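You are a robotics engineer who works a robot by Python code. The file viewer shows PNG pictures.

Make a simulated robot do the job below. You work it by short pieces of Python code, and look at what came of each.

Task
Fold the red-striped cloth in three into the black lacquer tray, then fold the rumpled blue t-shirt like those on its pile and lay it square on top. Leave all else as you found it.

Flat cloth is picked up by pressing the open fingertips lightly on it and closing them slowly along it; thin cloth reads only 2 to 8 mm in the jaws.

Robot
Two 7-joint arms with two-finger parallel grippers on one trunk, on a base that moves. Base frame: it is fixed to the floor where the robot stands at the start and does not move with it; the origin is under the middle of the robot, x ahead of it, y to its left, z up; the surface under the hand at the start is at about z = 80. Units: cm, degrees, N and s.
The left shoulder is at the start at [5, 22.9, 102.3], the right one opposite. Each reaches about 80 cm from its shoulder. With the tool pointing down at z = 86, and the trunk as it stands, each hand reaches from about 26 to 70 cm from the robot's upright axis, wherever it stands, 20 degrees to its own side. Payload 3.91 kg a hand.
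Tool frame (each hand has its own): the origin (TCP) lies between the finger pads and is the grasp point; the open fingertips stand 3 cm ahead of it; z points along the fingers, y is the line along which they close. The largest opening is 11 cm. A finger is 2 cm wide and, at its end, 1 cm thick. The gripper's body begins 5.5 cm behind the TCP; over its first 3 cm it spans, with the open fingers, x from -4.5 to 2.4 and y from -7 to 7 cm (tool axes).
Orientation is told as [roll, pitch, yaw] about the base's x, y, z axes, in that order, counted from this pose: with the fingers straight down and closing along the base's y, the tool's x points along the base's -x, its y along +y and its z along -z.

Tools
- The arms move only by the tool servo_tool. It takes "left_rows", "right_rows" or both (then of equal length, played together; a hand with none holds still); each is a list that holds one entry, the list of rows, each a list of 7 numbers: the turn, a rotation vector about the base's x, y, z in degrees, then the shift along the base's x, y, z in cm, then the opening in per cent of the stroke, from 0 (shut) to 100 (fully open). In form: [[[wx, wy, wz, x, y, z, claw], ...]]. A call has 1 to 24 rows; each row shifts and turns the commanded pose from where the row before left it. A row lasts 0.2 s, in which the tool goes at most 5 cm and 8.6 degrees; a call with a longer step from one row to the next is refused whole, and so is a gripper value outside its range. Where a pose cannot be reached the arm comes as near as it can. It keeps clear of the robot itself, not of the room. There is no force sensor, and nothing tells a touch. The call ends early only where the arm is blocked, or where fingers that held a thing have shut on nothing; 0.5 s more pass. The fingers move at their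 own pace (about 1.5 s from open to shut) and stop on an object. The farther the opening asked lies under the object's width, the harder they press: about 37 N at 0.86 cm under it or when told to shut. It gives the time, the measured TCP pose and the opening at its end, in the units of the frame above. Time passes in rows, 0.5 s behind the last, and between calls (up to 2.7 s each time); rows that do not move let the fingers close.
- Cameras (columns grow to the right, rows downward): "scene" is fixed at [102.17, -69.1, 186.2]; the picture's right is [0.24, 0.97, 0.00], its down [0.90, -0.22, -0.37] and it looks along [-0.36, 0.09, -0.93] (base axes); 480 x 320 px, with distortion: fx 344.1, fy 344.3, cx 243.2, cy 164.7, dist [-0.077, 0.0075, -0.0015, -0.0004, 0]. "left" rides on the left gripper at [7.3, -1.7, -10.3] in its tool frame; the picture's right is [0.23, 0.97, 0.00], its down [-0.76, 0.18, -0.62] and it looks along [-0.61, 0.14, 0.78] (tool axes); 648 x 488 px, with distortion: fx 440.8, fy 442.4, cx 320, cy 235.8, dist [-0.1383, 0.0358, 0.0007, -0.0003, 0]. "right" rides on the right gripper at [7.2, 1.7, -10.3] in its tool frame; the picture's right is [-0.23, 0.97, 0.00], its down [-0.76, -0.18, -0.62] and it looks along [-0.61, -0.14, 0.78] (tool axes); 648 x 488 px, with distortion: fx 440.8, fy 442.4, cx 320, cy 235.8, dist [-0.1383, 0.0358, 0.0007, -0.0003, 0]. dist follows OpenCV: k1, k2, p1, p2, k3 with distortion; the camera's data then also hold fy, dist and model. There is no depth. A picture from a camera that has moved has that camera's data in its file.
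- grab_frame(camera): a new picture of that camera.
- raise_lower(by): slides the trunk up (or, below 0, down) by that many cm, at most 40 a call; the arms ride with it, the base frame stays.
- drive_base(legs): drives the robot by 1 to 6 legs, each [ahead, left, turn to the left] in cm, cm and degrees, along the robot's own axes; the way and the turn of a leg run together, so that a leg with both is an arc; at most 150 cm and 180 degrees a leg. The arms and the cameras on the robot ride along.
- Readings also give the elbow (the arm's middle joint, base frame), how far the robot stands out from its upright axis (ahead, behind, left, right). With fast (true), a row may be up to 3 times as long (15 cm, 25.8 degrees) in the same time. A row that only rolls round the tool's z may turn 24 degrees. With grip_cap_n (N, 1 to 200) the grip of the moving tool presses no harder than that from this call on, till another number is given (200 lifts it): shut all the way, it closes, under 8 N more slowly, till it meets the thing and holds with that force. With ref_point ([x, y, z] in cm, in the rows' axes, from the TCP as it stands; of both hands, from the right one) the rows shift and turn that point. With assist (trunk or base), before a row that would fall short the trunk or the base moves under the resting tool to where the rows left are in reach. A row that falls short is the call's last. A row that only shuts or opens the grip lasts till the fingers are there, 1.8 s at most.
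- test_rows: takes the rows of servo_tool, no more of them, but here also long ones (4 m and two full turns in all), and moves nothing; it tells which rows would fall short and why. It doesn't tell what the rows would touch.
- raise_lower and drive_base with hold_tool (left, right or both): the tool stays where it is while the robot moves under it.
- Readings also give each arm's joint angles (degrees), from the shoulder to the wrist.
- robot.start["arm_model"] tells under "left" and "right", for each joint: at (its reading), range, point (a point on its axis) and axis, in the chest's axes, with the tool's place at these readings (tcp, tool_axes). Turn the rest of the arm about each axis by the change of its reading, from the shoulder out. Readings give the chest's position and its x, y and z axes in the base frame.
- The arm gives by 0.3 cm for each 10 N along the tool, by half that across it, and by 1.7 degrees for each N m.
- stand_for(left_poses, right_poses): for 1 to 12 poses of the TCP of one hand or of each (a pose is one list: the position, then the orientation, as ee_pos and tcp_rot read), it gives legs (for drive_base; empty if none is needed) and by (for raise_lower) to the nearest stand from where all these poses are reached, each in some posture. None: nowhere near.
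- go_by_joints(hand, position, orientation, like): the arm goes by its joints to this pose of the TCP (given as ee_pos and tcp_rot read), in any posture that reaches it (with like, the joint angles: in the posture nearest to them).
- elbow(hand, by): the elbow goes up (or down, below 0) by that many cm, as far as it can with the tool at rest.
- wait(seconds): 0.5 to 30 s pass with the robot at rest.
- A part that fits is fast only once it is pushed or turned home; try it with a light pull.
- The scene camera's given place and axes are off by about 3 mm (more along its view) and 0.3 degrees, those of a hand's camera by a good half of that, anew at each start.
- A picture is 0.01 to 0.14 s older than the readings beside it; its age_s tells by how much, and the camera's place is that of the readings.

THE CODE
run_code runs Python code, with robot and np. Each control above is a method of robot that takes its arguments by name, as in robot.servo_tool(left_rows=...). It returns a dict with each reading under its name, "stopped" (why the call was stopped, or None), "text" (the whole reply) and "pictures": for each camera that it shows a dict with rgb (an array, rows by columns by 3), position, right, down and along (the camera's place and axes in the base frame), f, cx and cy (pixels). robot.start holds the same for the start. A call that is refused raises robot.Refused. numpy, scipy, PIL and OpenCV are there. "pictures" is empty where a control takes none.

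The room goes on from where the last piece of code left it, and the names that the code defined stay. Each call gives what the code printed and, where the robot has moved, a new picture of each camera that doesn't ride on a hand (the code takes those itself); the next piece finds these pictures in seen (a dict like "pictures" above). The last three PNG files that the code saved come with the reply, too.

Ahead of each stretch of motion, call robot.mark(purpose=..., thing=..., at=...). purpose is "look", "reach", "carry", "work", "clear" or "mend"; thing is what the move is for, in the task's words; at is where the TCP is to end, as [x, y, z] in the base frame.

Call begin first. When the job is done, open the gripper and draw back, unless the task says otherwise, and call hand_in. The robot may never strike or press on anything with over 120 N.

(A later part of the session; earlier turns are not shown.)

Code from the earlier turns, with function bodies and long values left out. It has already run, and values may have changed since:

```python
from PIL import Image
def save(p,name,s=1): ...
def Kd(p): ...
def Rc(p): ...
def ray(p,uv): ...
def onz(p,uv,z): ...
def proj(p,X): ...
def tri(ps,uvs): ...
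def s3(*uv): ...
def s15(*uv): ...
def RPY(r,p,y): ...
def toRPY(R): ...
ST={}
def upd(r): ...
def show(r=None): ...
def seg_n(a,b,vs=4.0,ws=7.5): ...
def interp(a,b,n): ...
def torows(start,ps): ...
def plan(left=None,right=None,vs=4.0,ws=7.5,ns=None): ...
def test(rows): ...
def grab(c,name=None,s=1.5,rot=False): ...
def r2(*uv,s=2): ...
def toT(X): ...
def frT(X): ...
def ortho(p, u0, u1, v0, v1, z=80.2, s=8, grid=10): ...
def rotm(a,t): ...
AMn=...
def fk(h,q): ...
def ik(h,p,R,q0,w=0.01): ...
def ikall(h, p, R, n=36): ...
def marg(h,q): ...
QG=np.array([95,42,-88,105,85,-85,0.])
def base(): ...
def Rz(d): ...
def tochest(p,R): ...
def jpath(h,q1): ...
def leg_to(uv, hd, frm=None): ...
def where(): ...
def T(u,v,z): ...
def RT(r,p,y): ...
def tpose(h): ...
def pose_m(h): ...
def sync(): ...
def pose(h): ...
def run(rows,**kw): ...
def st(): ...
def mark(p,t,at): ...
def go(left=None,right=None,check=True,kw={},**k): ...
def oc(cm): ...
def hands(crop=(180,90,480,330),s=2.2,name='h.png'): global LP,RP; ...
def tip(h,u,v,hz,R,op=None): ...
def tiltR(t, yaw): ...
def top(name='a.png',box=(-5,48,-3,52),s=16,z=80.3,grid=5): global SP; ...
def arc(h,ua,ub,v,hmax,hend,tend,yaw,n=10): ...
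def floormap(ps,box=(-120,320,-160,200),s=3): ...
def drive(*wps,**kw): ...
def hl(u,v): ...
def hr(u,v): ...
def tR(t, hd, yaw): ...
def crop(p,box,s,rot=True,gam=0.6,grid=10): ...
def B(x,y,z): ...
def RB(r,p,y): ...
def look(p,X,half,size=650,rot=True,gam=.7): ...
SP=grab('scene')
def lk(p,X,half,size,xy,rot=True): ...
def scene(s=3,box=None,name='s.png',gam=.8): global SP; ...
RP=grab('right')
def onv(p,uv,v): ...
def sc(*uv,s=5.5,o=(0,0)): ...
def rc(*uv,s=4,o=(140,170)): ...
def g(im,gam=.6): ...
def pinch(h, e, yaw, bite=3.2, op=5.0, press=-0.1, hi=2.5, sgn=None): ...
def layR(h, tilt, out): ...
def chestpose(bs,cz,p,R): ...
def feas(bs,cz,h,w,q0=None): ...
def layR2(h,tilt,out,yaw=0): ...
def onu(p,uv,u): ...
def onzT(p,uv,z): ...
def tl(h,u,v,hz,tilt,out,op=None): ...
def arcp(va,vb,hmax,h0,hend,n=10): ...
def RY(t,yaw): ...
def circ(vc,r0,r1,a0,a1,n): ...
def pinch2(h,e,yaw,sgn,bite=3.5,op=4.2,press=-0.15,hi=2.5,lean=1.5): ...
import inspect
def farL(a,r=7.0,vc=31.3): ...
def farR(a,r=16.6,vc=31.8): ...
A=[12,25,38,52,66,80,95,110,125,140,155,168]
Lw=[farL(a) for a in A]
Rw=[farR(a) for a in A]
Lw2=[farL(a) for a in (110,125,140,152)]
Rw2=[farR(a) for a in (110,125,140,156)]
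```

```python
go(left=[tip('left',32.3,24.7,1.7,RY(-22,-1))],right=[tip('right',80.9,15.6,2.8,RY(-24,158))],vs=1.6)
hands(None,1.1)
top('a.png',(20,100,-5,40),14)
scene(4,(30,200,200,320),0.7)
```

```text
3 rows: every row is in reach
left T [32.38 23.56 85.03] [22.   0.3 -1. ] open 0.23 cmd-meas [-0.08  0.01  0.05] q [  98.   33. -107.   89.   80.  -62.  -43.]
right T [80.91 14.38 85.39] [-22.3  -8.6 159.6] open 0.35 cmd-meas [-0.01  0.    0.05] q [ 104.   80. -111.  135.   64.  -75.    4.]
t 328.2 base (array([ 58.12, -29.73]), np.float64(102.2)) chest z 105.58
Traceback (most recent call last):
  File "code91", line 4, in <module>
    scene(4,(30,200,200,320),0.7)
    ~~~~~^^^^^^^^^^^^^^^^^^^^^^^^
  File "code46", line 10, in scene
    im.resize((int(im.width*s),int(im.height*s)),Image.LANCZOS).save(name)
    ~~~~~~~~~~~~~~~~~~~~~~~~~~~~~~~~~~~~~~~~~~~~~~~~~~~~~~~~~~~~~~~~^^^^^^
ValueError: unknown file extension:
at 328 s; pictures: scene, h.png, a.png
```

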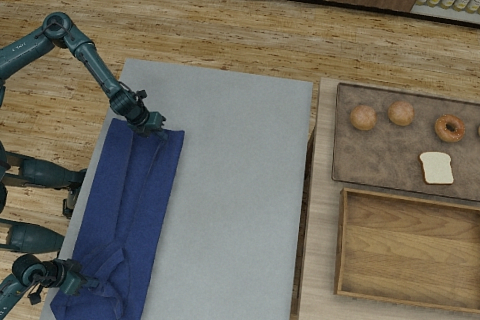

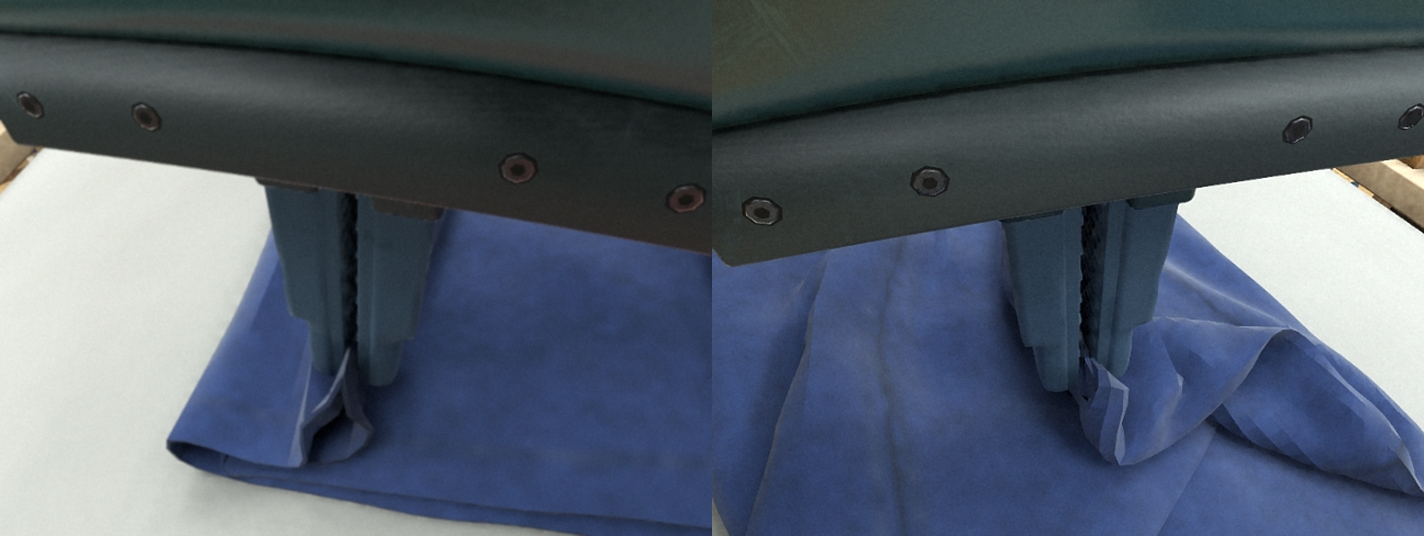

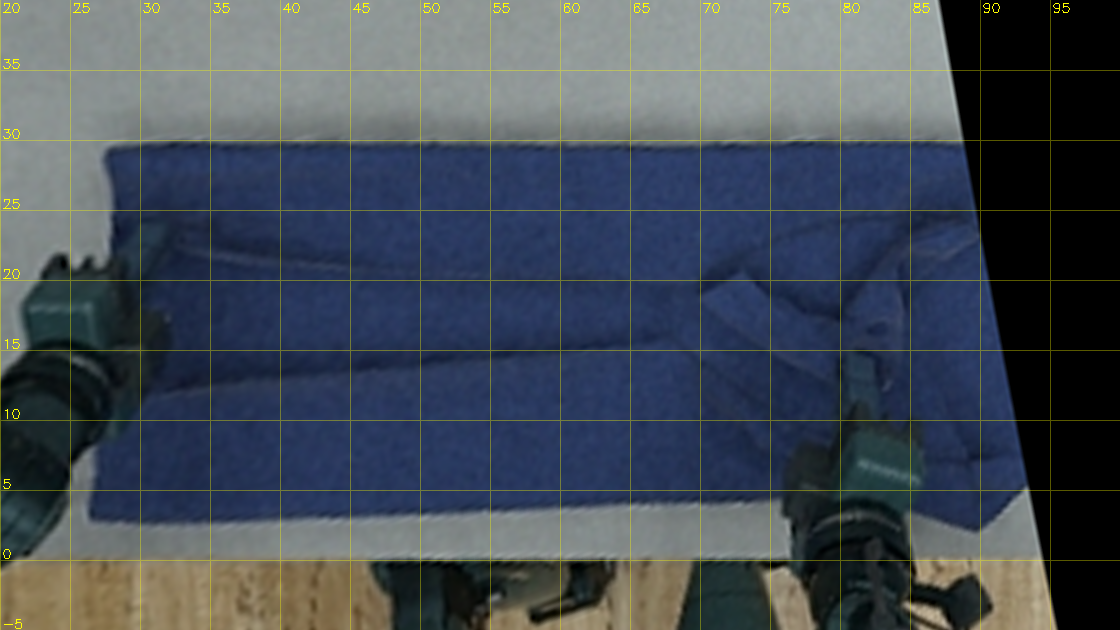

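```python
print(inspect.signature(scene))
im=Image.fromarray(g(SP['rgb'],0.6)).crop((40,215,170,320)); im.resize((im.width*8,im.height*8),Image.LANCZOS).save('s.png')
Image.fromarray(g(ortho(RP,55,90,0,40,z=81.2,s=22,grid=5),0.8)).save('a.png')
for tv,t_ in ((13.6,-20),(11,-12),(10,-8)):
    test(plan(right=[tip('right',80.9,tv,2.6,RY(t_,158))],vs=2))
```

```text
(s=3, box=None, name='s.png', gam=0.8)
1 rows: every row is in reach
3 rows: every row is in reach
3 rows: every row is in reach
at 328 s; pictures: scene, s.png, a.png
```

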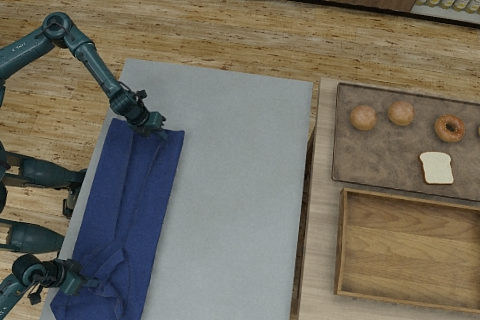

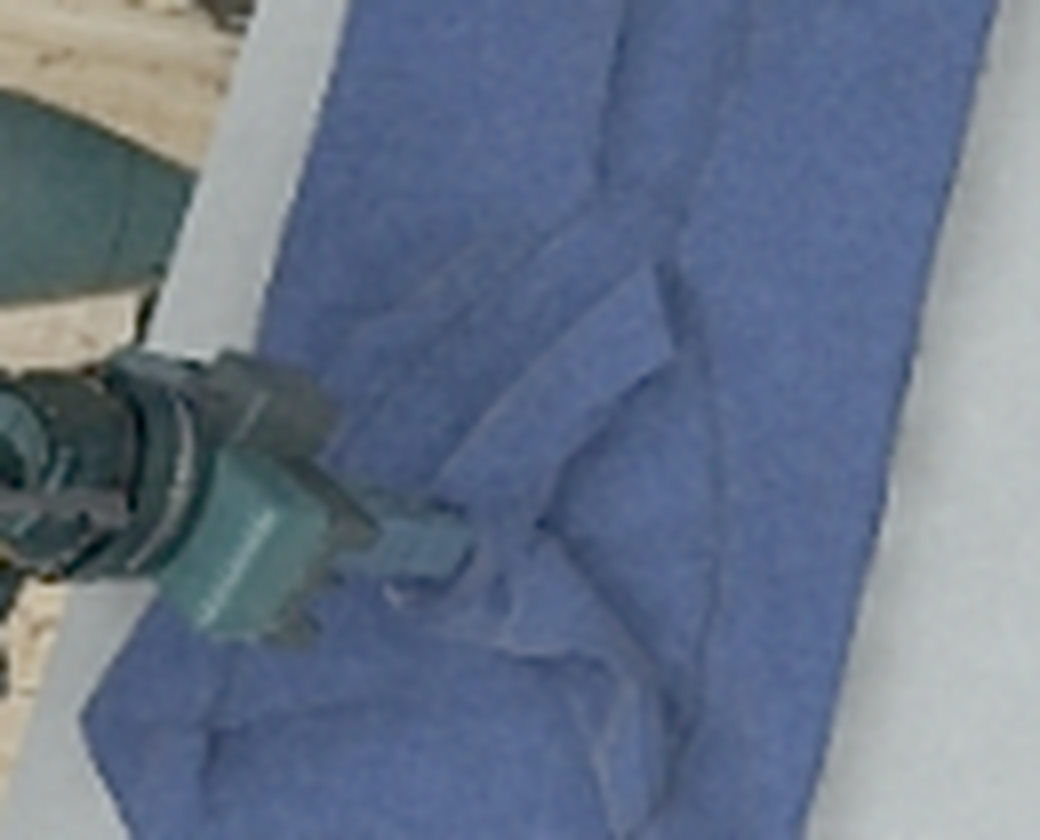

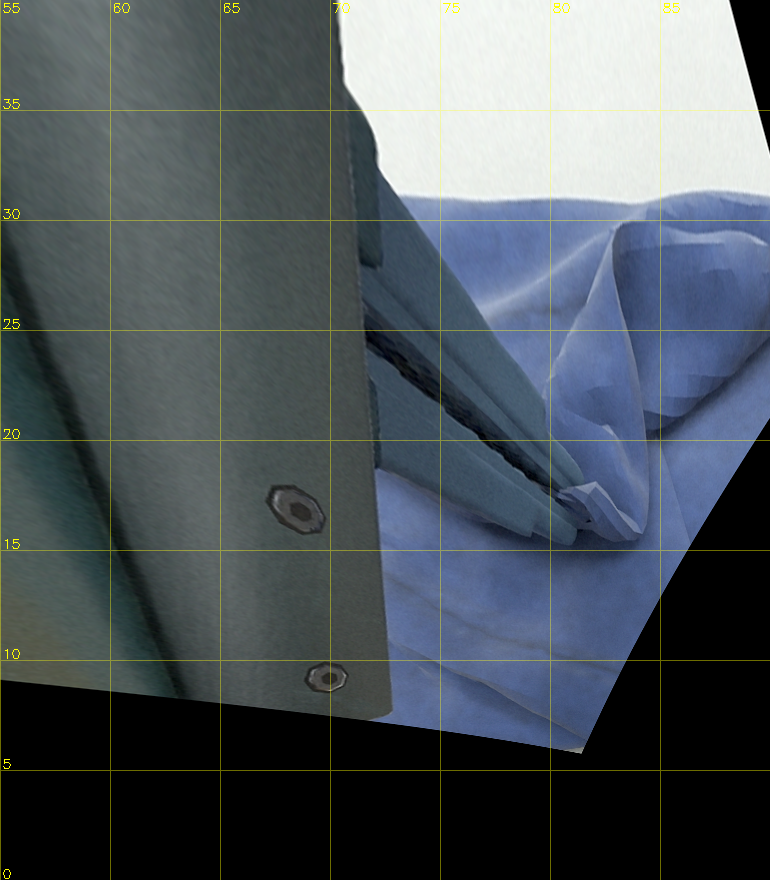

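```python
go(right=[tip('right',80.6,12.8,2.8,RY(-18,157))],vs=1.2)
hands(None,1.1)
top('a.png',(20,100,-5,40),14)
im=Image.fromarray(g(SP['rgb'],0.6)).crop((40,215,170,320)); im.resize((im.width*8,im.height*8),Image.LANCZOS).save('s.png')
```

```text
3 rows: every row is in reach
left T [32.34 23.59 85.05] [21.9  0.3 -1. ] open 0.23 cmd-meas [-0.04 -0.01  0.03] q [  98.   33. -107.   89.   81.  -62.  -43.]
right T [80.58 11.92 85.62] [-16.5  -6.9 158.1] open 0.35 cmd-meas [ 0.02 -0.05 -0.07] q [ 104.   80. -110.  137.   71.  -78.    4.]
t 329.2 base (array([ 58.12, -29.73]), np.float64(102.2)) chest z 105.57
at 330 s; pictures: scene, h.png, a.png, s.png
```

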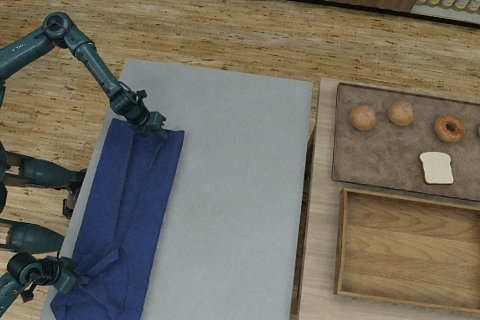

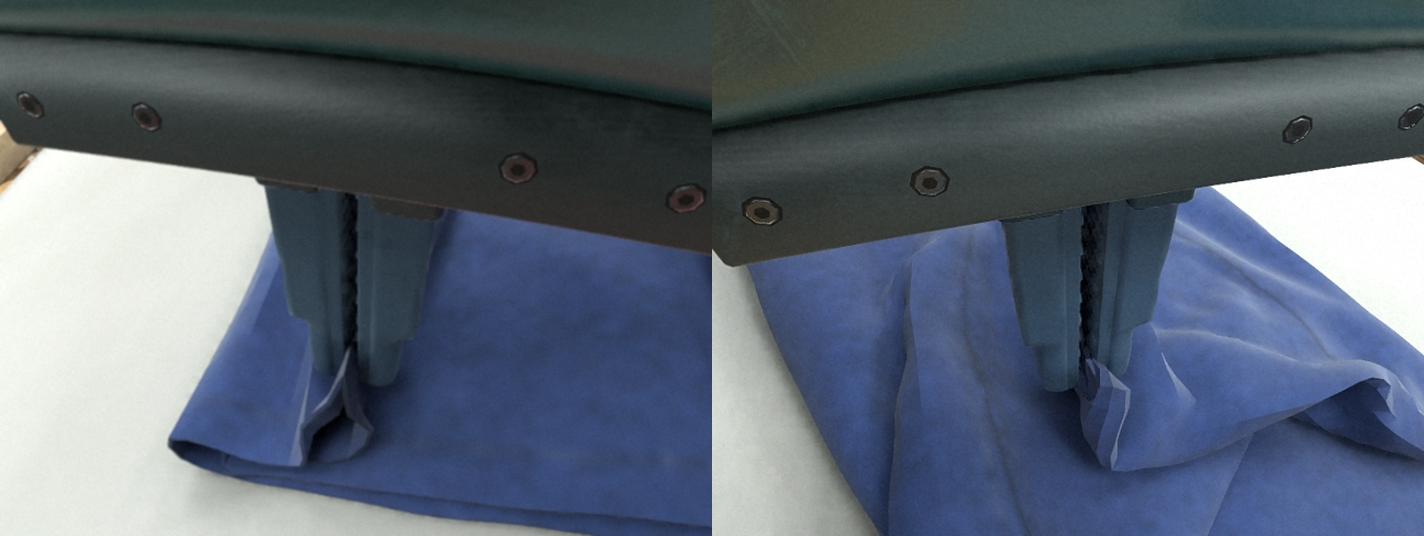

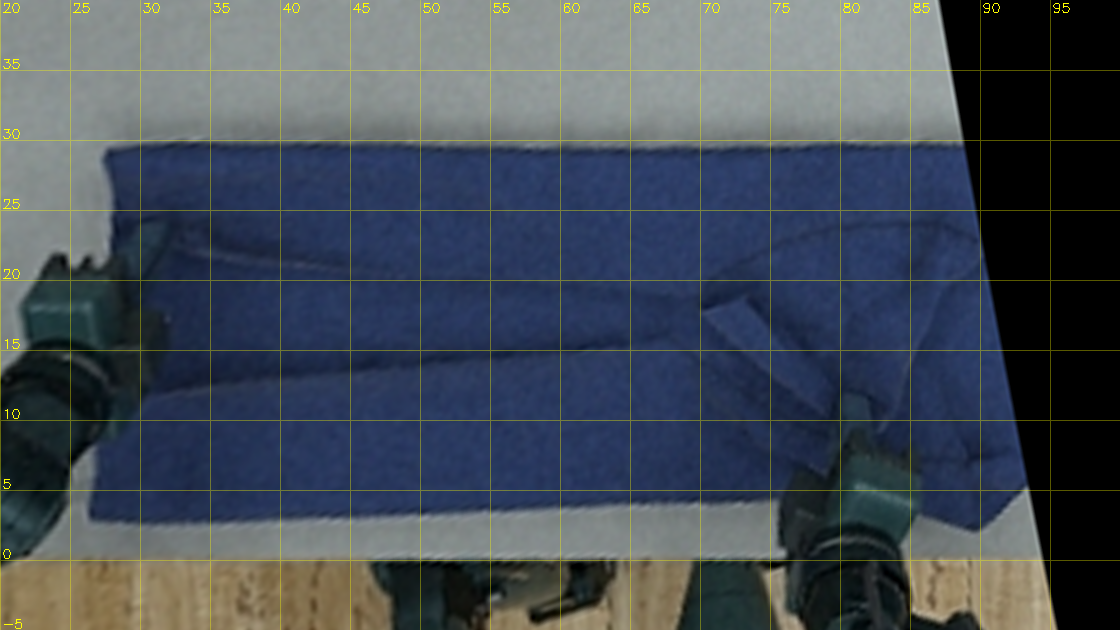

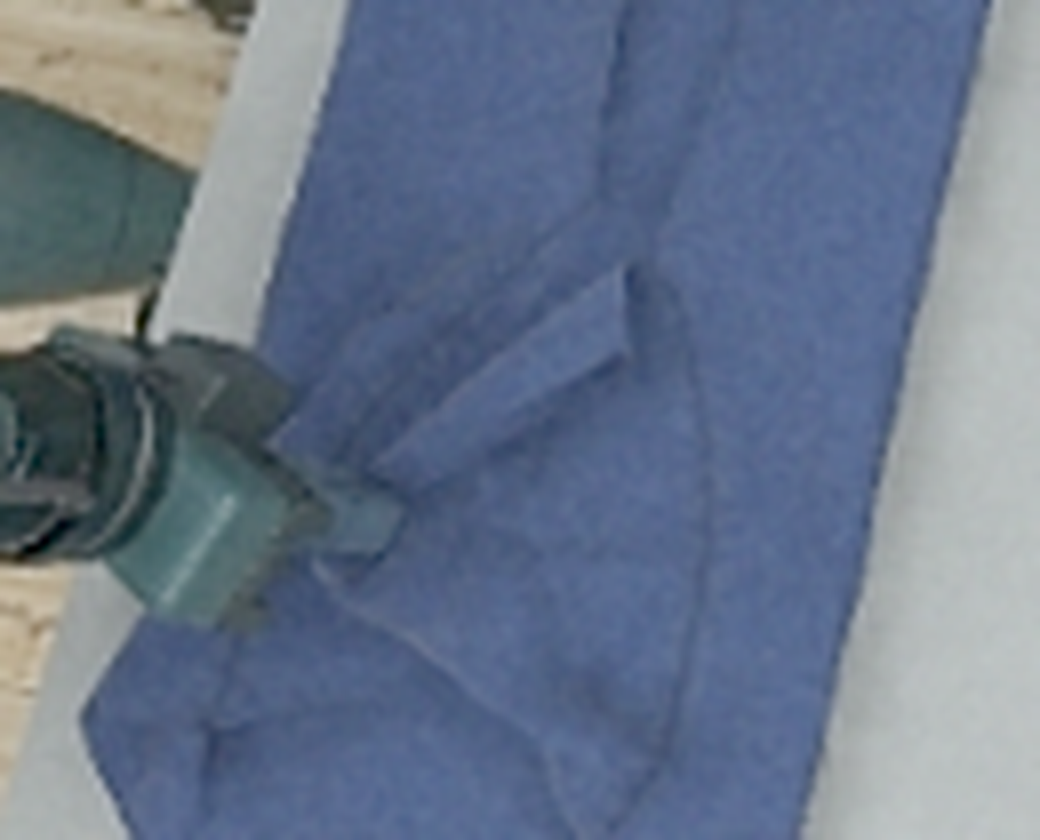

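```python
print(QG)
for h in ('left','right'):
    print(h,[j['range'] for j in robot.start['arm_model'][h]['joints']] if 'joints' in robot.start['arm_model'][h] else robot.start['arm_model'][h].keys())
print({k:(v if np.size(v)<12 else '...') for k,v in ST.items()})
```

```text
[ 95.  42. -88. 105.  85. -85.   0.]
left dict_keys(['at', 'range', 'point', 'axis', 'slides', 'tcp', 'tool_axes'])
right dict_keys(['at', 'range', 'point', 'axis', 'slides', 'tcp', 'tool_axes'])
{'stopped': None, 'time': 329.2, 'left_ee_pos': [45.76, -83.13, 85.05], 'left_tcp_rot': [21.9, 0.3, -23.6], 'left_opening': 0.23, 'left_joint angles': [98.0, 33.2, -106.7, 89.3, 80.6, -62.2, -43.0], 'left_elbow': [17.2, -103.9, 108.71], 'right_ee_pos': [85.81, -112.44, 85.62], 'right_tcp_rot': [-16.5, -6.9, 135.5], 'right_opening': 0.35, 'right_joint angles': [104.2, 80.5, -109.5, 136.8, 70.8, -78.2, 3.6], 'right_elbow': [103.5, -140.22, 106.6], 'trunk travel left (down, up)': [-27.5, 22.8], 'robot x, y, heading': [49.07, -142.26, 79.6], 'stands out': [61.0, 30.0, 46.0, 60.0], 'chest position': [49.05, -142.18, 105.57], 'chest axes': [[0.1829, 0.9831, -0.0001], [-0.9831, 0.1829, 0.0], [0.0, 0.0001, 1.0]], 'arm_model': {'left': {'at': [121.89, -4.78, -100.04, 56.32, -57.1, 97.53, -119.24], 'range': [[-66.0, 170.0], [-23.0, 147.0], [-147.0, 147.0], [2.0, 144.0], [-164.0, 164.0], [-115.0, 115.0], [-172.0, 172.0]], 'point': [[5.0, 16.46, 0.0], [5.0, 22.9, 0.0], [12.87, 22.12, 4.9], [31.27, 18.35, 15.94], [37.34, 11.02, 18.3], [47.29, -6.58, 21.01], [47.33, -6.57, 15.51]], 'axis': [[0.0, -1.0, 0.0], [-0.5283, 0.0, 0.8491], [-0.8461, 0.0834, -0.5264], [0.5325, 0.1737, -0.8284], [-0.4879, 0.8628, -0.1327], [0.87, 0.493, 0.007], [-0.0069, -0.002, 1.0]], 'slides': [False, False, False, False, False, False, False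], 'tcp': [47.42, -6.54, 2.01], 'tool_axes': [[-1.0, -0.0052, -0.0069], [-0.0052, 1.0, 0.0019], [0.0069, 0.002, -1.0]]}, 'right': {'at': [-2.03, 116.78, 16.26, 97.27, 118.38, -98.62, 13.8], 'range': [[-66.0, 170.0], [-23.0, 147.0], [-147.0, 147.0], [2.0, 144.0], [-164.0, 164.0], [-115.0, 115.0], [-172.0, 172.0]], 'point': [[5.0, -16.46, 0.0], [5.0, -22.9, 0.0], [5.15, -31.2, 4.19], [7.43, -50.32, 14.39], [16.91, -49.78, 16.85], [36.46, -44.92, 20.05], [36.51, -44.94, 14.55]], 'axis': [[0.0, -1.0, 0.0], [-0.9994, 0.0, 0.0354], [0.016, -0.8928, 0.4503], [-0.2495, 0.4325, 0.8664], [0.9585, 0.2381, 0.1571], [0.2403, -0.9707, 0.0052], [0.0084, -0.0033, -1.0]], 'slides': [False, False, False, False, False, False, False], 'tcp': [36.62, -44.98, 1.05], 'tool_axes': [[-1.0, -0.0019, -0.0084], [-0.0019, 1.0, -0.0033], [0.0084, -0.0033, -1.0]]}}, "left joints allow a turn about the tool's z of": [130.0, -220.0], "right joints allow a turn about the tool's z of": [160.0, -170.0], 'cut short': 'leg 1'}
at 330 s; pictures: none, as the robot has not moved
```

```python
def segd(a,b,c,d):
    s=np.linspace(0,1,9)[:,None]; P=a+(b-a)*s; Q=c+(d-c)*s
    return np.min(np.linalg.norm(P[:,None]-Q[None],axis=2))
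def pairfe(bs,cz,wl,wr,ql=None,qr=None):
    ql,el,pl=feas(bs,cz,'left',wl,ql); qr,er,pr=feas(bs,cz,'right',wr,qr)
    d=min(segd(pl[i],pl[j],pr[k],pr[m]) for i,j in((1,3),(3,5)) for k,m in((1,3),(3,5)))
    # nearest of elbow/forearm to the trunk's axis
    db=min(segd(p[3],p[5],np.array([0,0,-35.]),np.array([0,0,10.])) for p in(pl,pr))
    return ql,qr,el,er,d,db
def mg(h,q): 
    rg=AMn[h]['rg']; return np.min(np.minimum(q-rg[:,0],rg[:,1]-q))
import itertools,time
def scan(hd,vb,cz,tilt,hz,vl,vr,dus):
    out=[]
    for du in dus:
        ql,qr,el,er,d,db=pairfe((60-du,vb,hd),cz,tl('left',60,vl,hz,tilt,0),tl('right',60,vr,hz,tilt,0))
        ok=el<.2 and er<.2 and d>14 and db>20
        out.append('#' if ok else ('L' if el>=.2 else 'R' if er>=.2 else 'a' if d<=14 else 'b'))
    return ''.join(out)
dus=range(-10,75,5); print(list(dus))
t0=time.time()
for hd in (30,50,70):
  for vb in (-24,-30):
    for cz in (106,118):
        print(hd,vb,cz,'low',scan(hd,vb,cz,0,0,26.5,8.5,dus),'high',scan(hd,vb,cz,-10,25,26.5,8.5,dus),'end',scan(hd,vb,cz,-22,2,26.5,8.5,dus))
print(time.time()-t0)
```

```text
[-10, -5, 0, 5, 10, 15, 20, 25, 30, 35, 40, 45, 50, 55, 60, 65, 70]
30 -24 106 low RRRRRR######LLLLL high RLLLR#####LLLLLLL end RRRR######LLLLLLL
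30 -24 118 low RRRRRR######LLLLL high RRRRR######LLLLLL end RRRR######LLLLLLL
30 -30 106 low RRRRRRRRRRRLLLLLL high RLLLRRRRRRLLLLLLL end RRRRRRRRRRLLLLLLL
30 -30 118 low RRRRRRRRRRRLLLLLL high RRRRRRRRRRLLLLLLL end RRRRRRRRRLLLLLLLL
50 -24 106 low RRR#######LLLLLLL high LR######LLLLLLLLL end R#######LLLLLLLLL
50 -24 118 low RRR#######LLLLLLL high RR#######LLLLLLLL end R#######LLLLLLLLL
50 -30 106 low RRRR#####LLLLLLLL high RRR#####LLLLLLLLL end RR######LLLLLLLLL
50 -30 118 low RRRR#####LLLLLLLL high RRR#####LLLLLLLLL end RR#####LLLLLLLLLL
70 -24 106 low R#######LLLLLLLLL high ######LLLLLLLLLLL end ######LLLLLLLLLLL
70 -24 118 low R#######LLLLLLLLL high #######LLLLLLLLLL end ######LLLLLLLLLLL
70 -30 106 low R######LLLLLLLLLL high #####LLLLLLLLLLLL end #####LLLLLLLLLLLL
70 -30 118 low R#####aLLLLLLLLLL high ######LLLLLLLLLLL end #####LLLLLLLLLLLL
54.566553592681885
at 330 s; pictures: none, as the robot has not moved
```

```python
print(robot.start['stands out'])
dus=range(-6,34,3); print(list(dus))
for hd in (58,):
  for vb in (-24,):
    for cz in (106,114):
        print(hd,vb,cz,'low',scan(hd,vb,cz,0,0,26.5,8.5,dus),'high',scan(hd,vb,cz,-10,25,26.5,8.5,dus),'end',scan(hd,vb,cz,-22,2,26.5,8.5,dus),'lift',scan(hd,vb,cz,0,42,26.5,8.5,dus))
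dus=range(-25,30,4); print(list(dus))
for hd in (70,85):
  for vb in (-21,):
    for cz in (114,126):
        print(hd,vb,cz,'hang',scan(hd,vb,cz,0,40,38,20,dus),'mid',scan(hd,vb,cz,15,25,38,20,dus),'end',scan(hd,vb,cz,25,7,38,20,dus))
Image.fromarray(g(ortho(SP,10,110,-70,10,z=20,s=9,grid=10),0.6)).save('a.png')
```

```text
[52.0, 30.0, 30.0, 57.0]
[-6, -3, 0, 3, 6, 9, 12, 15, 18, 21, 24, 27, 30, 33]
58 -24 106 low RR############ high ###########LLL end ###########LLL lift RRR####LLLLLLL
58 -24 114 low R############L high ############LL end ###########LLL lift RR########LLLL
[-25, -21, -17, -13, -9, -5, -1, 3, 7, 11, 15, 19, 23, 27]
70 -21 114 hang RRRRRRaaaLLLLL mid RRRRRRR#####aL end RRRRRRR######a
70 -21 126 hang RRRRR#####aLLL mid RRRRRRR######L end RRRRRRRR####aL
85 -21 114 hang RRRRaLLLLLLLLL mid RRRRaaaaaaLLLL end RRRRRaaaaaaLLL
85 -21 126 hang RRRaaaaaLLLLLL mid RRRRaaaaaaaLLL end LRRRRaaaaaLLLL
at 330 s; pictures: a.png
```

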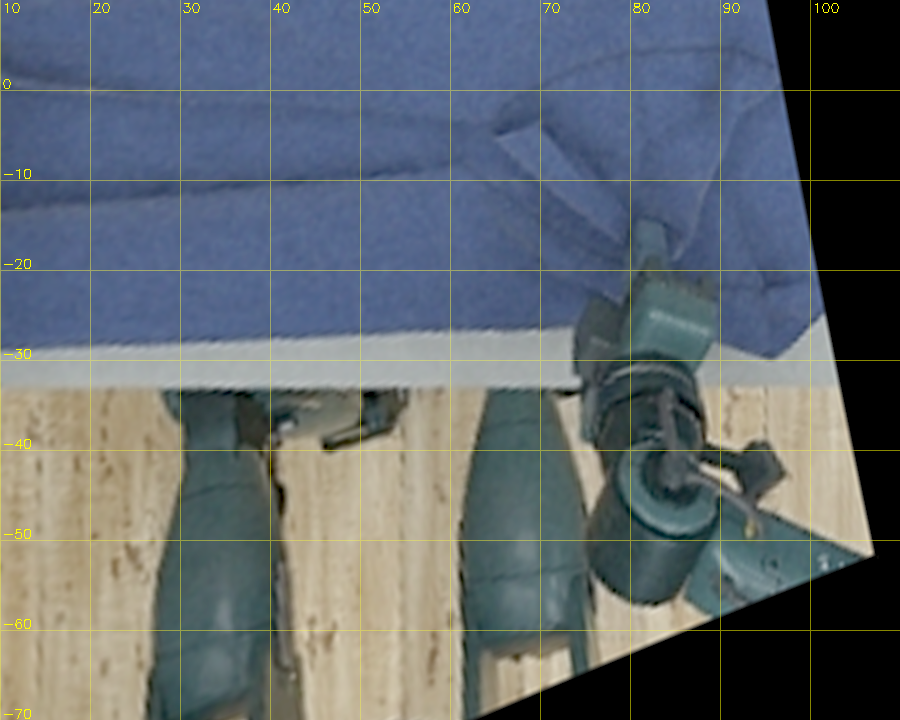

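```python
def virt(bs,cz,w):
    p,R=chestpose(bs,cz,w[0],w[1]); A=np.array(ST['chest axes']).T
    return (np.array(ST['chest position'])+A@p, A@R, None)
def vtest(bs,cz,L,R):
    rows=plan(left=[virt(bs,cz,w) for w in L],right=[virt(bs,cz,w) for w in R],vs=400,ws=170)
    r=robot.test_rows(left_rows=[rows['left']],right_rows=[rows['right']]); print(bs,cz,len(rows['left']),r['text'][:420]); return r
def hp(u,hz,t,vl=26.5,vr=8.5,out=0): return tl('left',u,vl,hz,t,out),tl('right',u,vr,hz,t,out)
def lr(P): return [p[0] for p in P],[p[1] for p in P]
P1=[hp(42,12,0),hp(29,4,0),hp(28.5,0,0),hp(30.5,0,0),hp(38,9,-4),hp(46,18,-8),hp(52,24,-10),hp(57,27,-12)]
P2=[hp(68,22,-12),hp(62,27,-12),hp(57,27,-12),hp(66,27,-14),hp(76,21,-17),hp(85,12,-20),hp(91,2.5,-20),hp(93.5,3,0),hp(93.5,0,0)]
for bs in ((31,-24,58),(32,-23,60),(33,-23,62)): vtest(bs,112,*lr(P1))
for bs in ((64,-24,55),(64,-23,52),(65,-23,56),(63,-23,48)): vtest(bs,112,*lr(P2))
```

```text
(31, -24, 58) 112 8 every row is in reach
(32, -23, 60) 112 8 every row is in reach
(33, -23, 62) 112 8 every row is in reach
(64, -24, 55) 112 9 every row is in reach
(64, -23, 52) 112 9 right hand would fall short: row 3 (row 3: the arm would meet the robot's body; short by 1.4 cm and 0.0 degrees; another posture of the arm reaches the last pose; with assist the robot looks for a place from which the rows are in reach)
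(65, -23, 56) 112 9 every row is in reach
(63, -23, 48) 112 9 right hand would fall short: row 3 (row 3: the arm would meet the robot's body; short by 2.5 cm and 0.0 degrees; another posture of the arm reaches the last pose; with assist the robot looks for a place from which the rows are in reach)
at 330 s; pictures: scene
```

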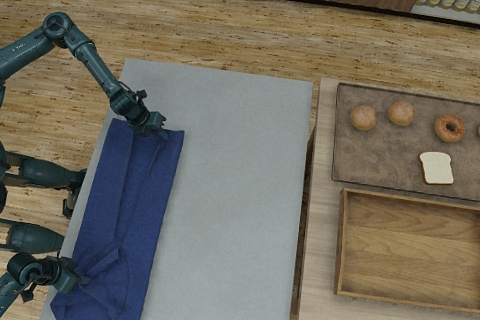

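```python
Lw=[tip('left',32.3,24.2,1.7,RY(-22,-1),oc(2.4)),tip('left',32.3,21.0,1.5,RY(-18,-1)),tip('left',32.6,19.5,5,RY(-12,-8)),tip('left',35,17,16,RY(-4,-40),oc(4.2))]
Rw=[tip('right',80.4,12.3,2.8,RY(-16,157),oc(2.4)),tip('right',79.2,9.4,2.4,RY(-8,157)),tip('right',79.5,8.4,6,RY(-4,152)),tip('right',87,6,22,RY(0,100),oc(4.2))]
mark('clear','blue t-shirt',Rw[-1][0])
go(left=Lw,right=Rw,vs=[1,1.2,2.5,4],ns=[3,0,0,0])
hands(None,1.1)
top('a.png',(20,100,-5,40),14)
Image.fromarray(g(ortho(RP,60,110,-5,45,z=80.8,s=18,grid=5),0.8)).save('b.png')
```

```text
15 rows: every row is in reach
left T [35.05 16.86 99.66] [  2.9   2.4 -39.9] open 4.26 cmd-meas [-0.05 -0.07 -0.07] q [112.  30. -98.  87. 106. -92. -86.]
right T [ 87.04   6.08 104.89] [ 0.1  0.  99.7] open 4.18 cmd-meas [-0.04 -0.08  0.01] q [ 151.   82. -115.  122.  117. -115.   47.]
t 333.4 base (array([ 58.12, -29.73]), np.float64(102.2)) chest z 105.41
at 333 s; pictures: scene, h.png, a.png, b.png
```

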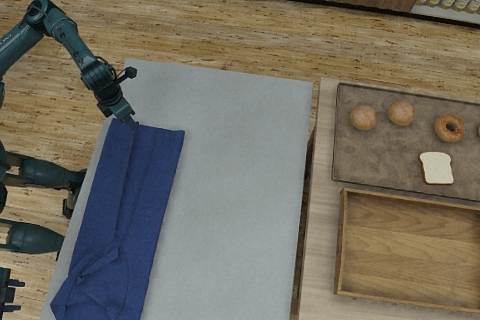

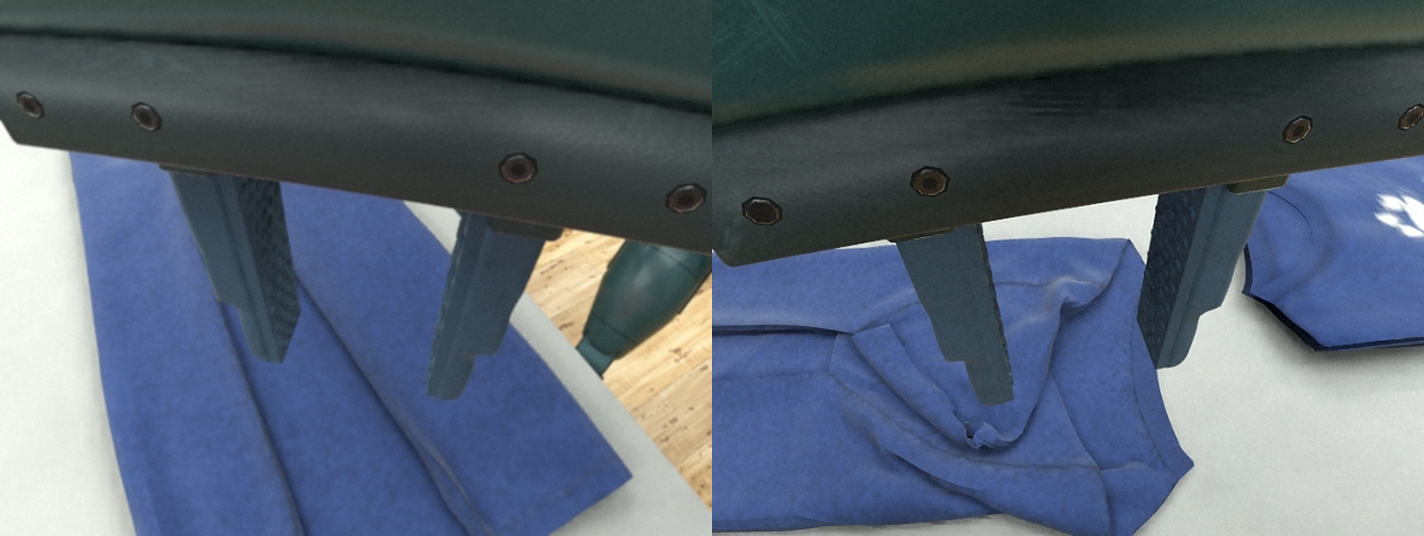

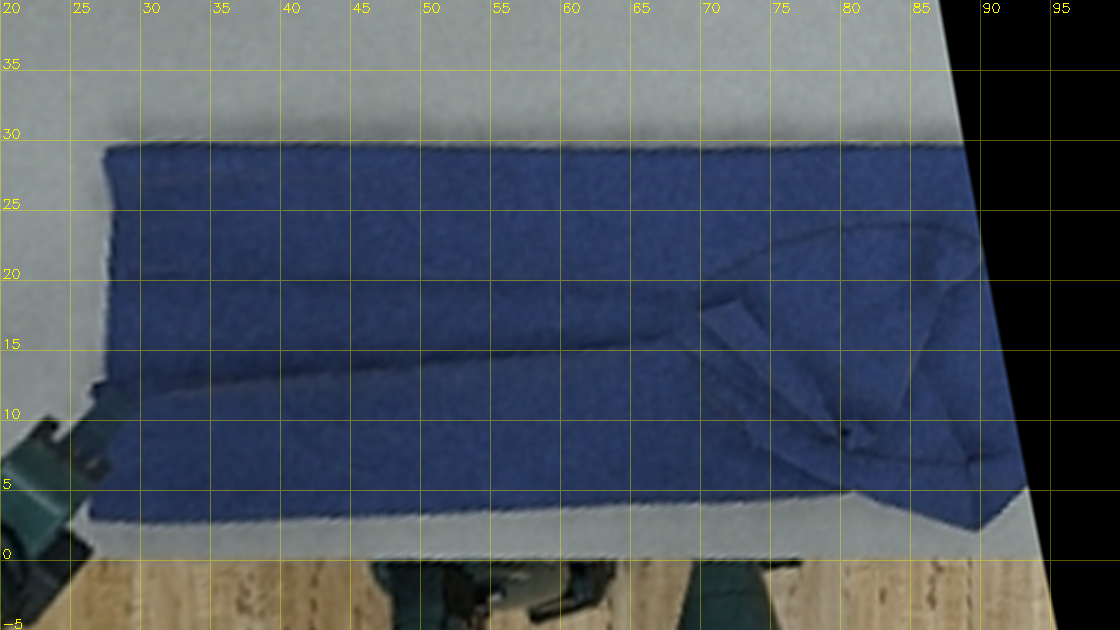

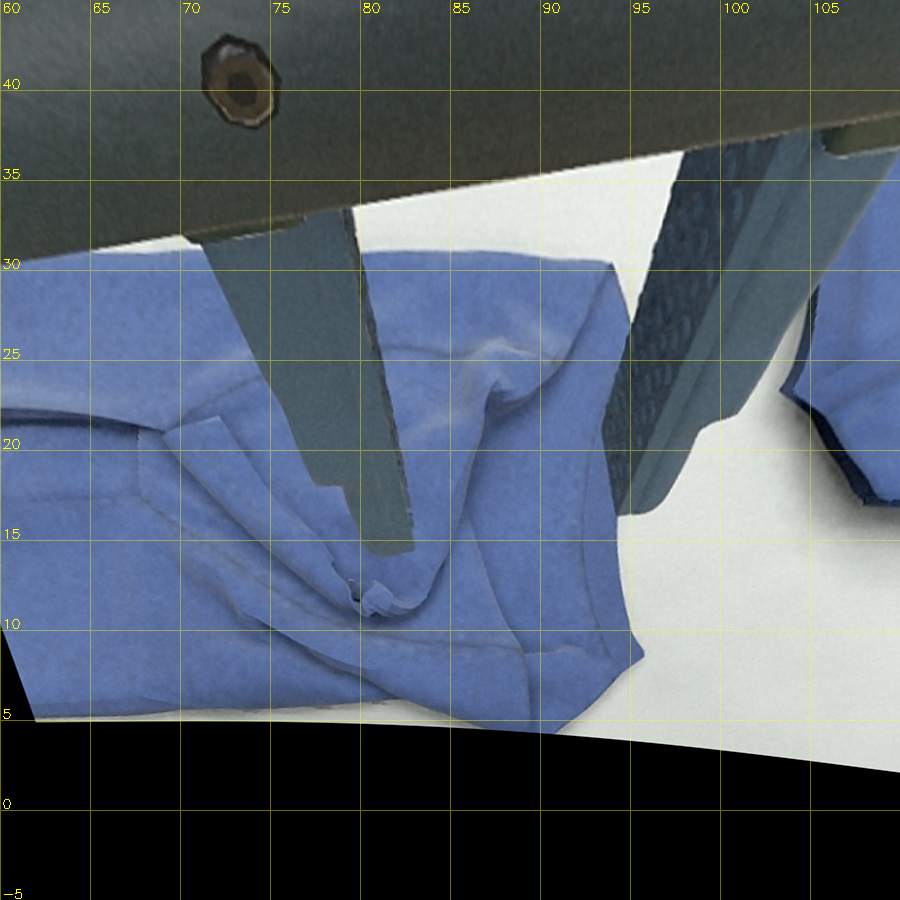

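```python
def hp(u,hz,t,vl=26.2,vr=8.8,out=0): return tl('left',u,vl,hz,t,out),tl('right',u,vr,hz,t,out)
P1=[hp(42,12,0),hp(29,4,0),hp(28.5,0,0),hp(30.5,0,0),hp(38,9,-4),hp(46,18,-8),hp(52,24,-10),hp(57,27,-12)]
P2=[hp(68,22,-12),hp(62,27,-12),hp(57,27,-12),hp(66,27,-14),hp(76,21,-17),hp(85,12,-20),hp(91.5,2.5,-20),hp(95,3,0),hp(95,0,0),hp(90,12,-10),hp(84,26,-8),hp(82,40,0)]
for cz in (105.5,114,120):
    vtest((32,-23.5,58),cz,*lr(P1)); vtest((66,-23.5,56),cz,*lr(P2))
def pp(u,hz,t): return hp(u,hz,t,38,20.6)
P3=[pp(125,30,0),pp(136,40,0),pp(136,36,0),pp(130,33,8),pp(120,25,16),pp(112,14,22),pp(107.5,7,25),pp(104,7,20),pp(102,18,10)]
for cz in (114,120):
    for bs in ((112,-21,68),(114,-20,72),(110,-20,66)): vtest(bs,cz,*lr(P3))
```

```text
(32, -23.5, 58) 105.5 8 left hand would fall short: row 8 (row 8: joint 3, 6 at its end (1 is at the shoulder); short by 0.8 cm and 0.0 degrees; the last pose is in reach with the trunk moved by 5.0 cm; with assist the robot looks for a place from which the rows are in reach)
right hand would fall short: row 2 (row 2: the arm would meet the robot's body; short by 1.6 cm and 0.0 degrees; another posture of the arm reaches the last pose; with
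(66, -23.5, 56) 105.5 12 right hand would fall short: row 3 (row 3: the arm would meet the robot's body; short by 2.9 cm and 0.0 degrees; another posture of the arm reaches the last pose; with assist the robot looks for a place from which the rows are in reach)
(32, -23.5, 58) 114 8 every row is in reach
(66, -23.5, 56) 114 12 right hand would fall short: row 3 (row 3: the arm would meet the robot's body; short by 2.8 cm and 0.0 degrees; another posture of the arm reaches the last pose; with assist the robot looks for a place from which the rows are in reach)
(32, -23.5, 58) 120 8 every row is in reach
(66, -23.5, 56) 120 12 left hand would fall short: row 7 (row 7: the arm is stretched; short by 0.4 cm and 0.0 degrees; another posture of the arm reaches the last pose; with assist the robot looks for a place from which the rows are in reach)
right hand would fall short: row 3 (row 3: the arm would meet the robot's body; short by 2.5 cm and 0.0 degrees; another posture of the arm reaches the last pose; with assist the robot looks for a pl
(112, -21, 68) 114 9 left hand would fall short: row 2, 3, 4 (row 2: the arm is stretched; short by 11.6 cm and 0.0 degrees; another posture of the arm reaches the last pose; with assist the robot looks for a place from which the rows are in reach)
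right hand would fall short: row 6, 7, 8, 9 (row 6: joint 2 at its end (1 is at the shoulder); short by 3.0 cm and 1.0 degrees; no clear posture reaches the last pose from here; it does with t
(114, -20, 72) 114 9 left hand would fall short: row 2, 3, 4 (row 2: the arm is stretched; short by 11.0 cm and 0.0 degrees; another posture of the arm reaches the last pose; with assist the robot looks for a place from which the rows are in reach)
right hand would fall short: row 6, 7, 8, 9 (row 6: joint 2 at its end (1 is at the shoulder); short by 1.6 cm and 1.0 degrees; no clear posture reaches the last pose from here; it does with t
(110, -20, 66) 114 9 left hand would fall short: row 2, 3, 4 (row 2: the arm is stretched; short by 11.0 cm and 0.0 degrees; another posture of the arm reaches the last pose; with assist the robot looks for a place from which the rows are in reach)
right hand would fall short: row 6, 7, 8, 9 (row 6: joint 2 at its end (1 is at the shoulder); short by 1.3 cm and 1.0 degrees; no clear posture reaches the last pose from here; it does with t
(112, -21, 68) 120 9 left hand would fall short: row 2, 3, 4 (row 2: the arm is stretched; short by 8.7 cm and 0.0 degrees; another posture of the arm reaches the last pose; with assist the robot looks for a place from which the rows are in reach)
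right hand would fall short: row 6, 7, 8, 9 (row 6: joint 2 at its end (1 is at the shoulder); short by 3.1 cm and 1.0 degrees; no clear posture reaches the last pose from here; it does with th
(114, -20, 72) 120 9 left hand would fall short: row 2, 3, 4 (row 2: the arm is stretched; short by 8.1 cm and 0.0 degrees; another posture of the arm reaches the last pose; with assist the robot looks for a place from which the rows are in reach)
right hand would fall short: row 6, 7, 8, 9 (row 6: joint 2 at its end (1 is at the shoulder); short by 1.5 cm and 1.0 degrees; no clear posture reaches the last pose from here; it does with th
(110, -20, 66) 120 9 left hand would fall short: row 2, 3, 4 (row 2: the arm is stretched; short by 8.4 cm and 0.0 degrees; another posture of the arm reaches the last pose; with assist the robot looks for a place from which the rows are in reach)
right hand would fall short: row 6, 7, 8, 9 (row 6: joint 2 at its end (1 is at the shoulder); short by 1.4 cm and 1.0 degrees; no clear posture reaches the last pose from here; it does with th
at 333 s; pictures: scene
```

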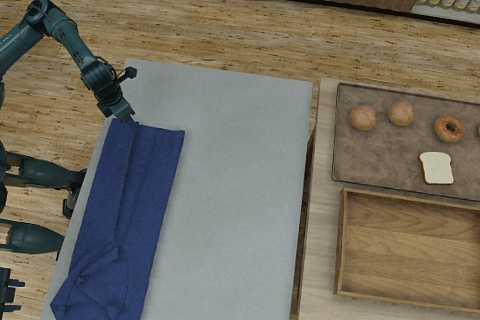

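```python
mark('reach','hem of the blue t-shirt',tl('left',28.5,26.2,0,0,0)[0])
upd(robot.raise_lower(by=8.5)); sync()
drive((32,-24,58)); st()
top('a.png',(15,100,-5,40),14)
hands(None,1.1)
```

```text
[[1.2, 27.4, -44.2]] stopped None dt 3.0 (array([ 32.07, -23.86]), np.float64(57.7))
left T [ 48.16  25.44 108.12] [  3.    2.4 -84.3] open 4.26 cmd-meas [0. 0. 0.] q [112.  30. -98.  87. 106. -92. -86.]
right T [ 77.74 -18.65 113.41] [ 0.   0.  55.3] open 4.18 cmd-meas [0. 0. 0.] q [ 153.   82. -117.  123.  117. -115.   47.]
t 338.0 base (array([ 32.07, -23.86]), np.float64(57.7)) chest z 113.93
at 338 s; pictures: scene, a.png, h.png
```

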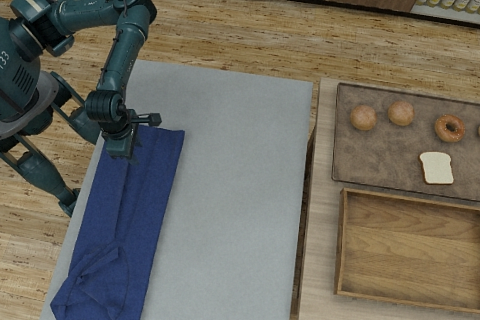

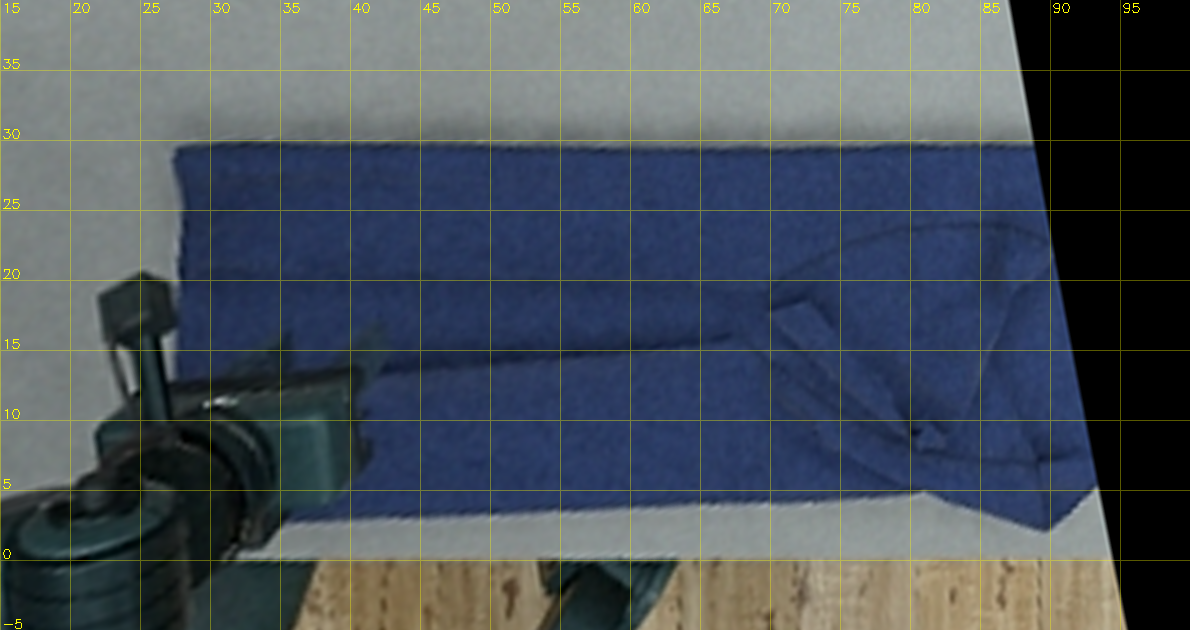

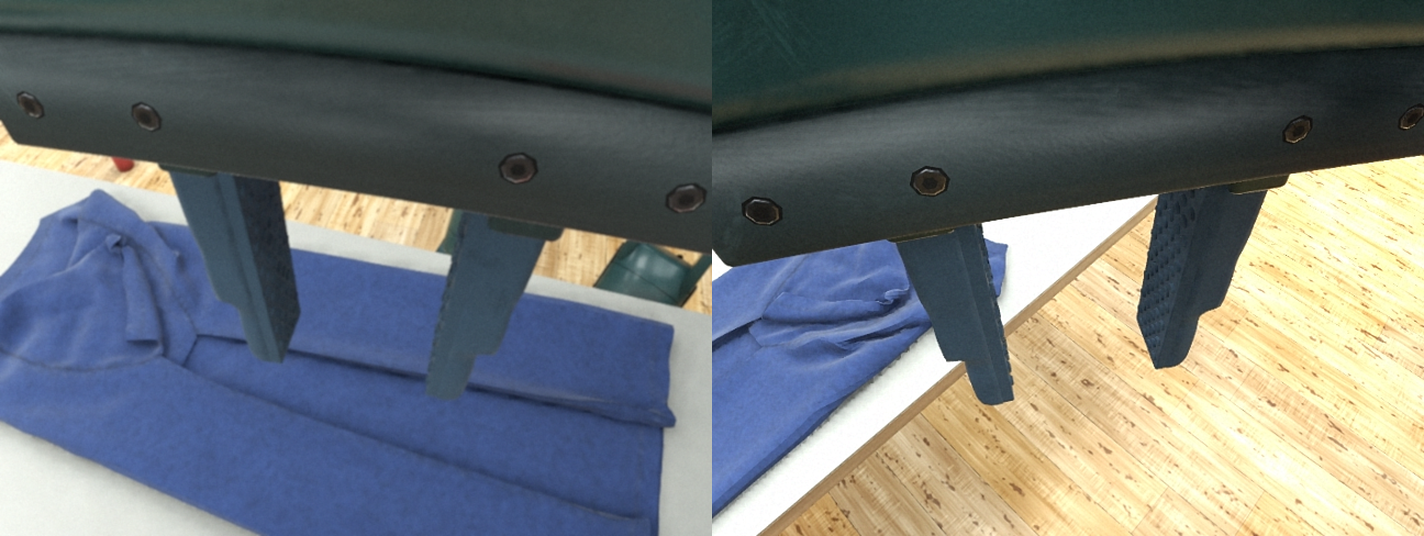

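```python
Lw=[tl('left',38,26.5,16,0,0,oc(4.4)),tl('left',29,26.2,4.5,0,0)]
Rw=[tip('right',50,4,18,RT(0,0,78),oc(4.4)),tl('right',28.2,8.8,4.5,0,0)]
go(left=Lw,right=Rw,vs=4.6)
hands(None,1.1)
a=g(ortho(LP,18,42,0,36,z=80.6,s=22,grid=2),0.8); b=g(ortho(RP,18,42,0,36,z=80.4,s=22,grid=2),0.8)
Image.fromarray(np.hstack([a,b])).save('a.png')
```

```text
15 rows: every row is in reach
left T [29.   26.17 88.05] [  0.    0.1 -90. ] open 4.26 cmd-meas [0.   0.03 0.05] q [  97.   64. -111.  114.   86.  -75.  -98.]
right T [28.21  8.87 87.36] [-0.1 -0.1 90. ] open 4.49 cmd-meas [-0.01 -0.07  0.04] q [ 74. -24. -93.  81.  75. -91.  73.]
t 342.1 base (array([ 32.06, -23.85]), np.float64(57.7)) chest z 113.96
at 342 s; pictures: scene, h.png, a.png
```

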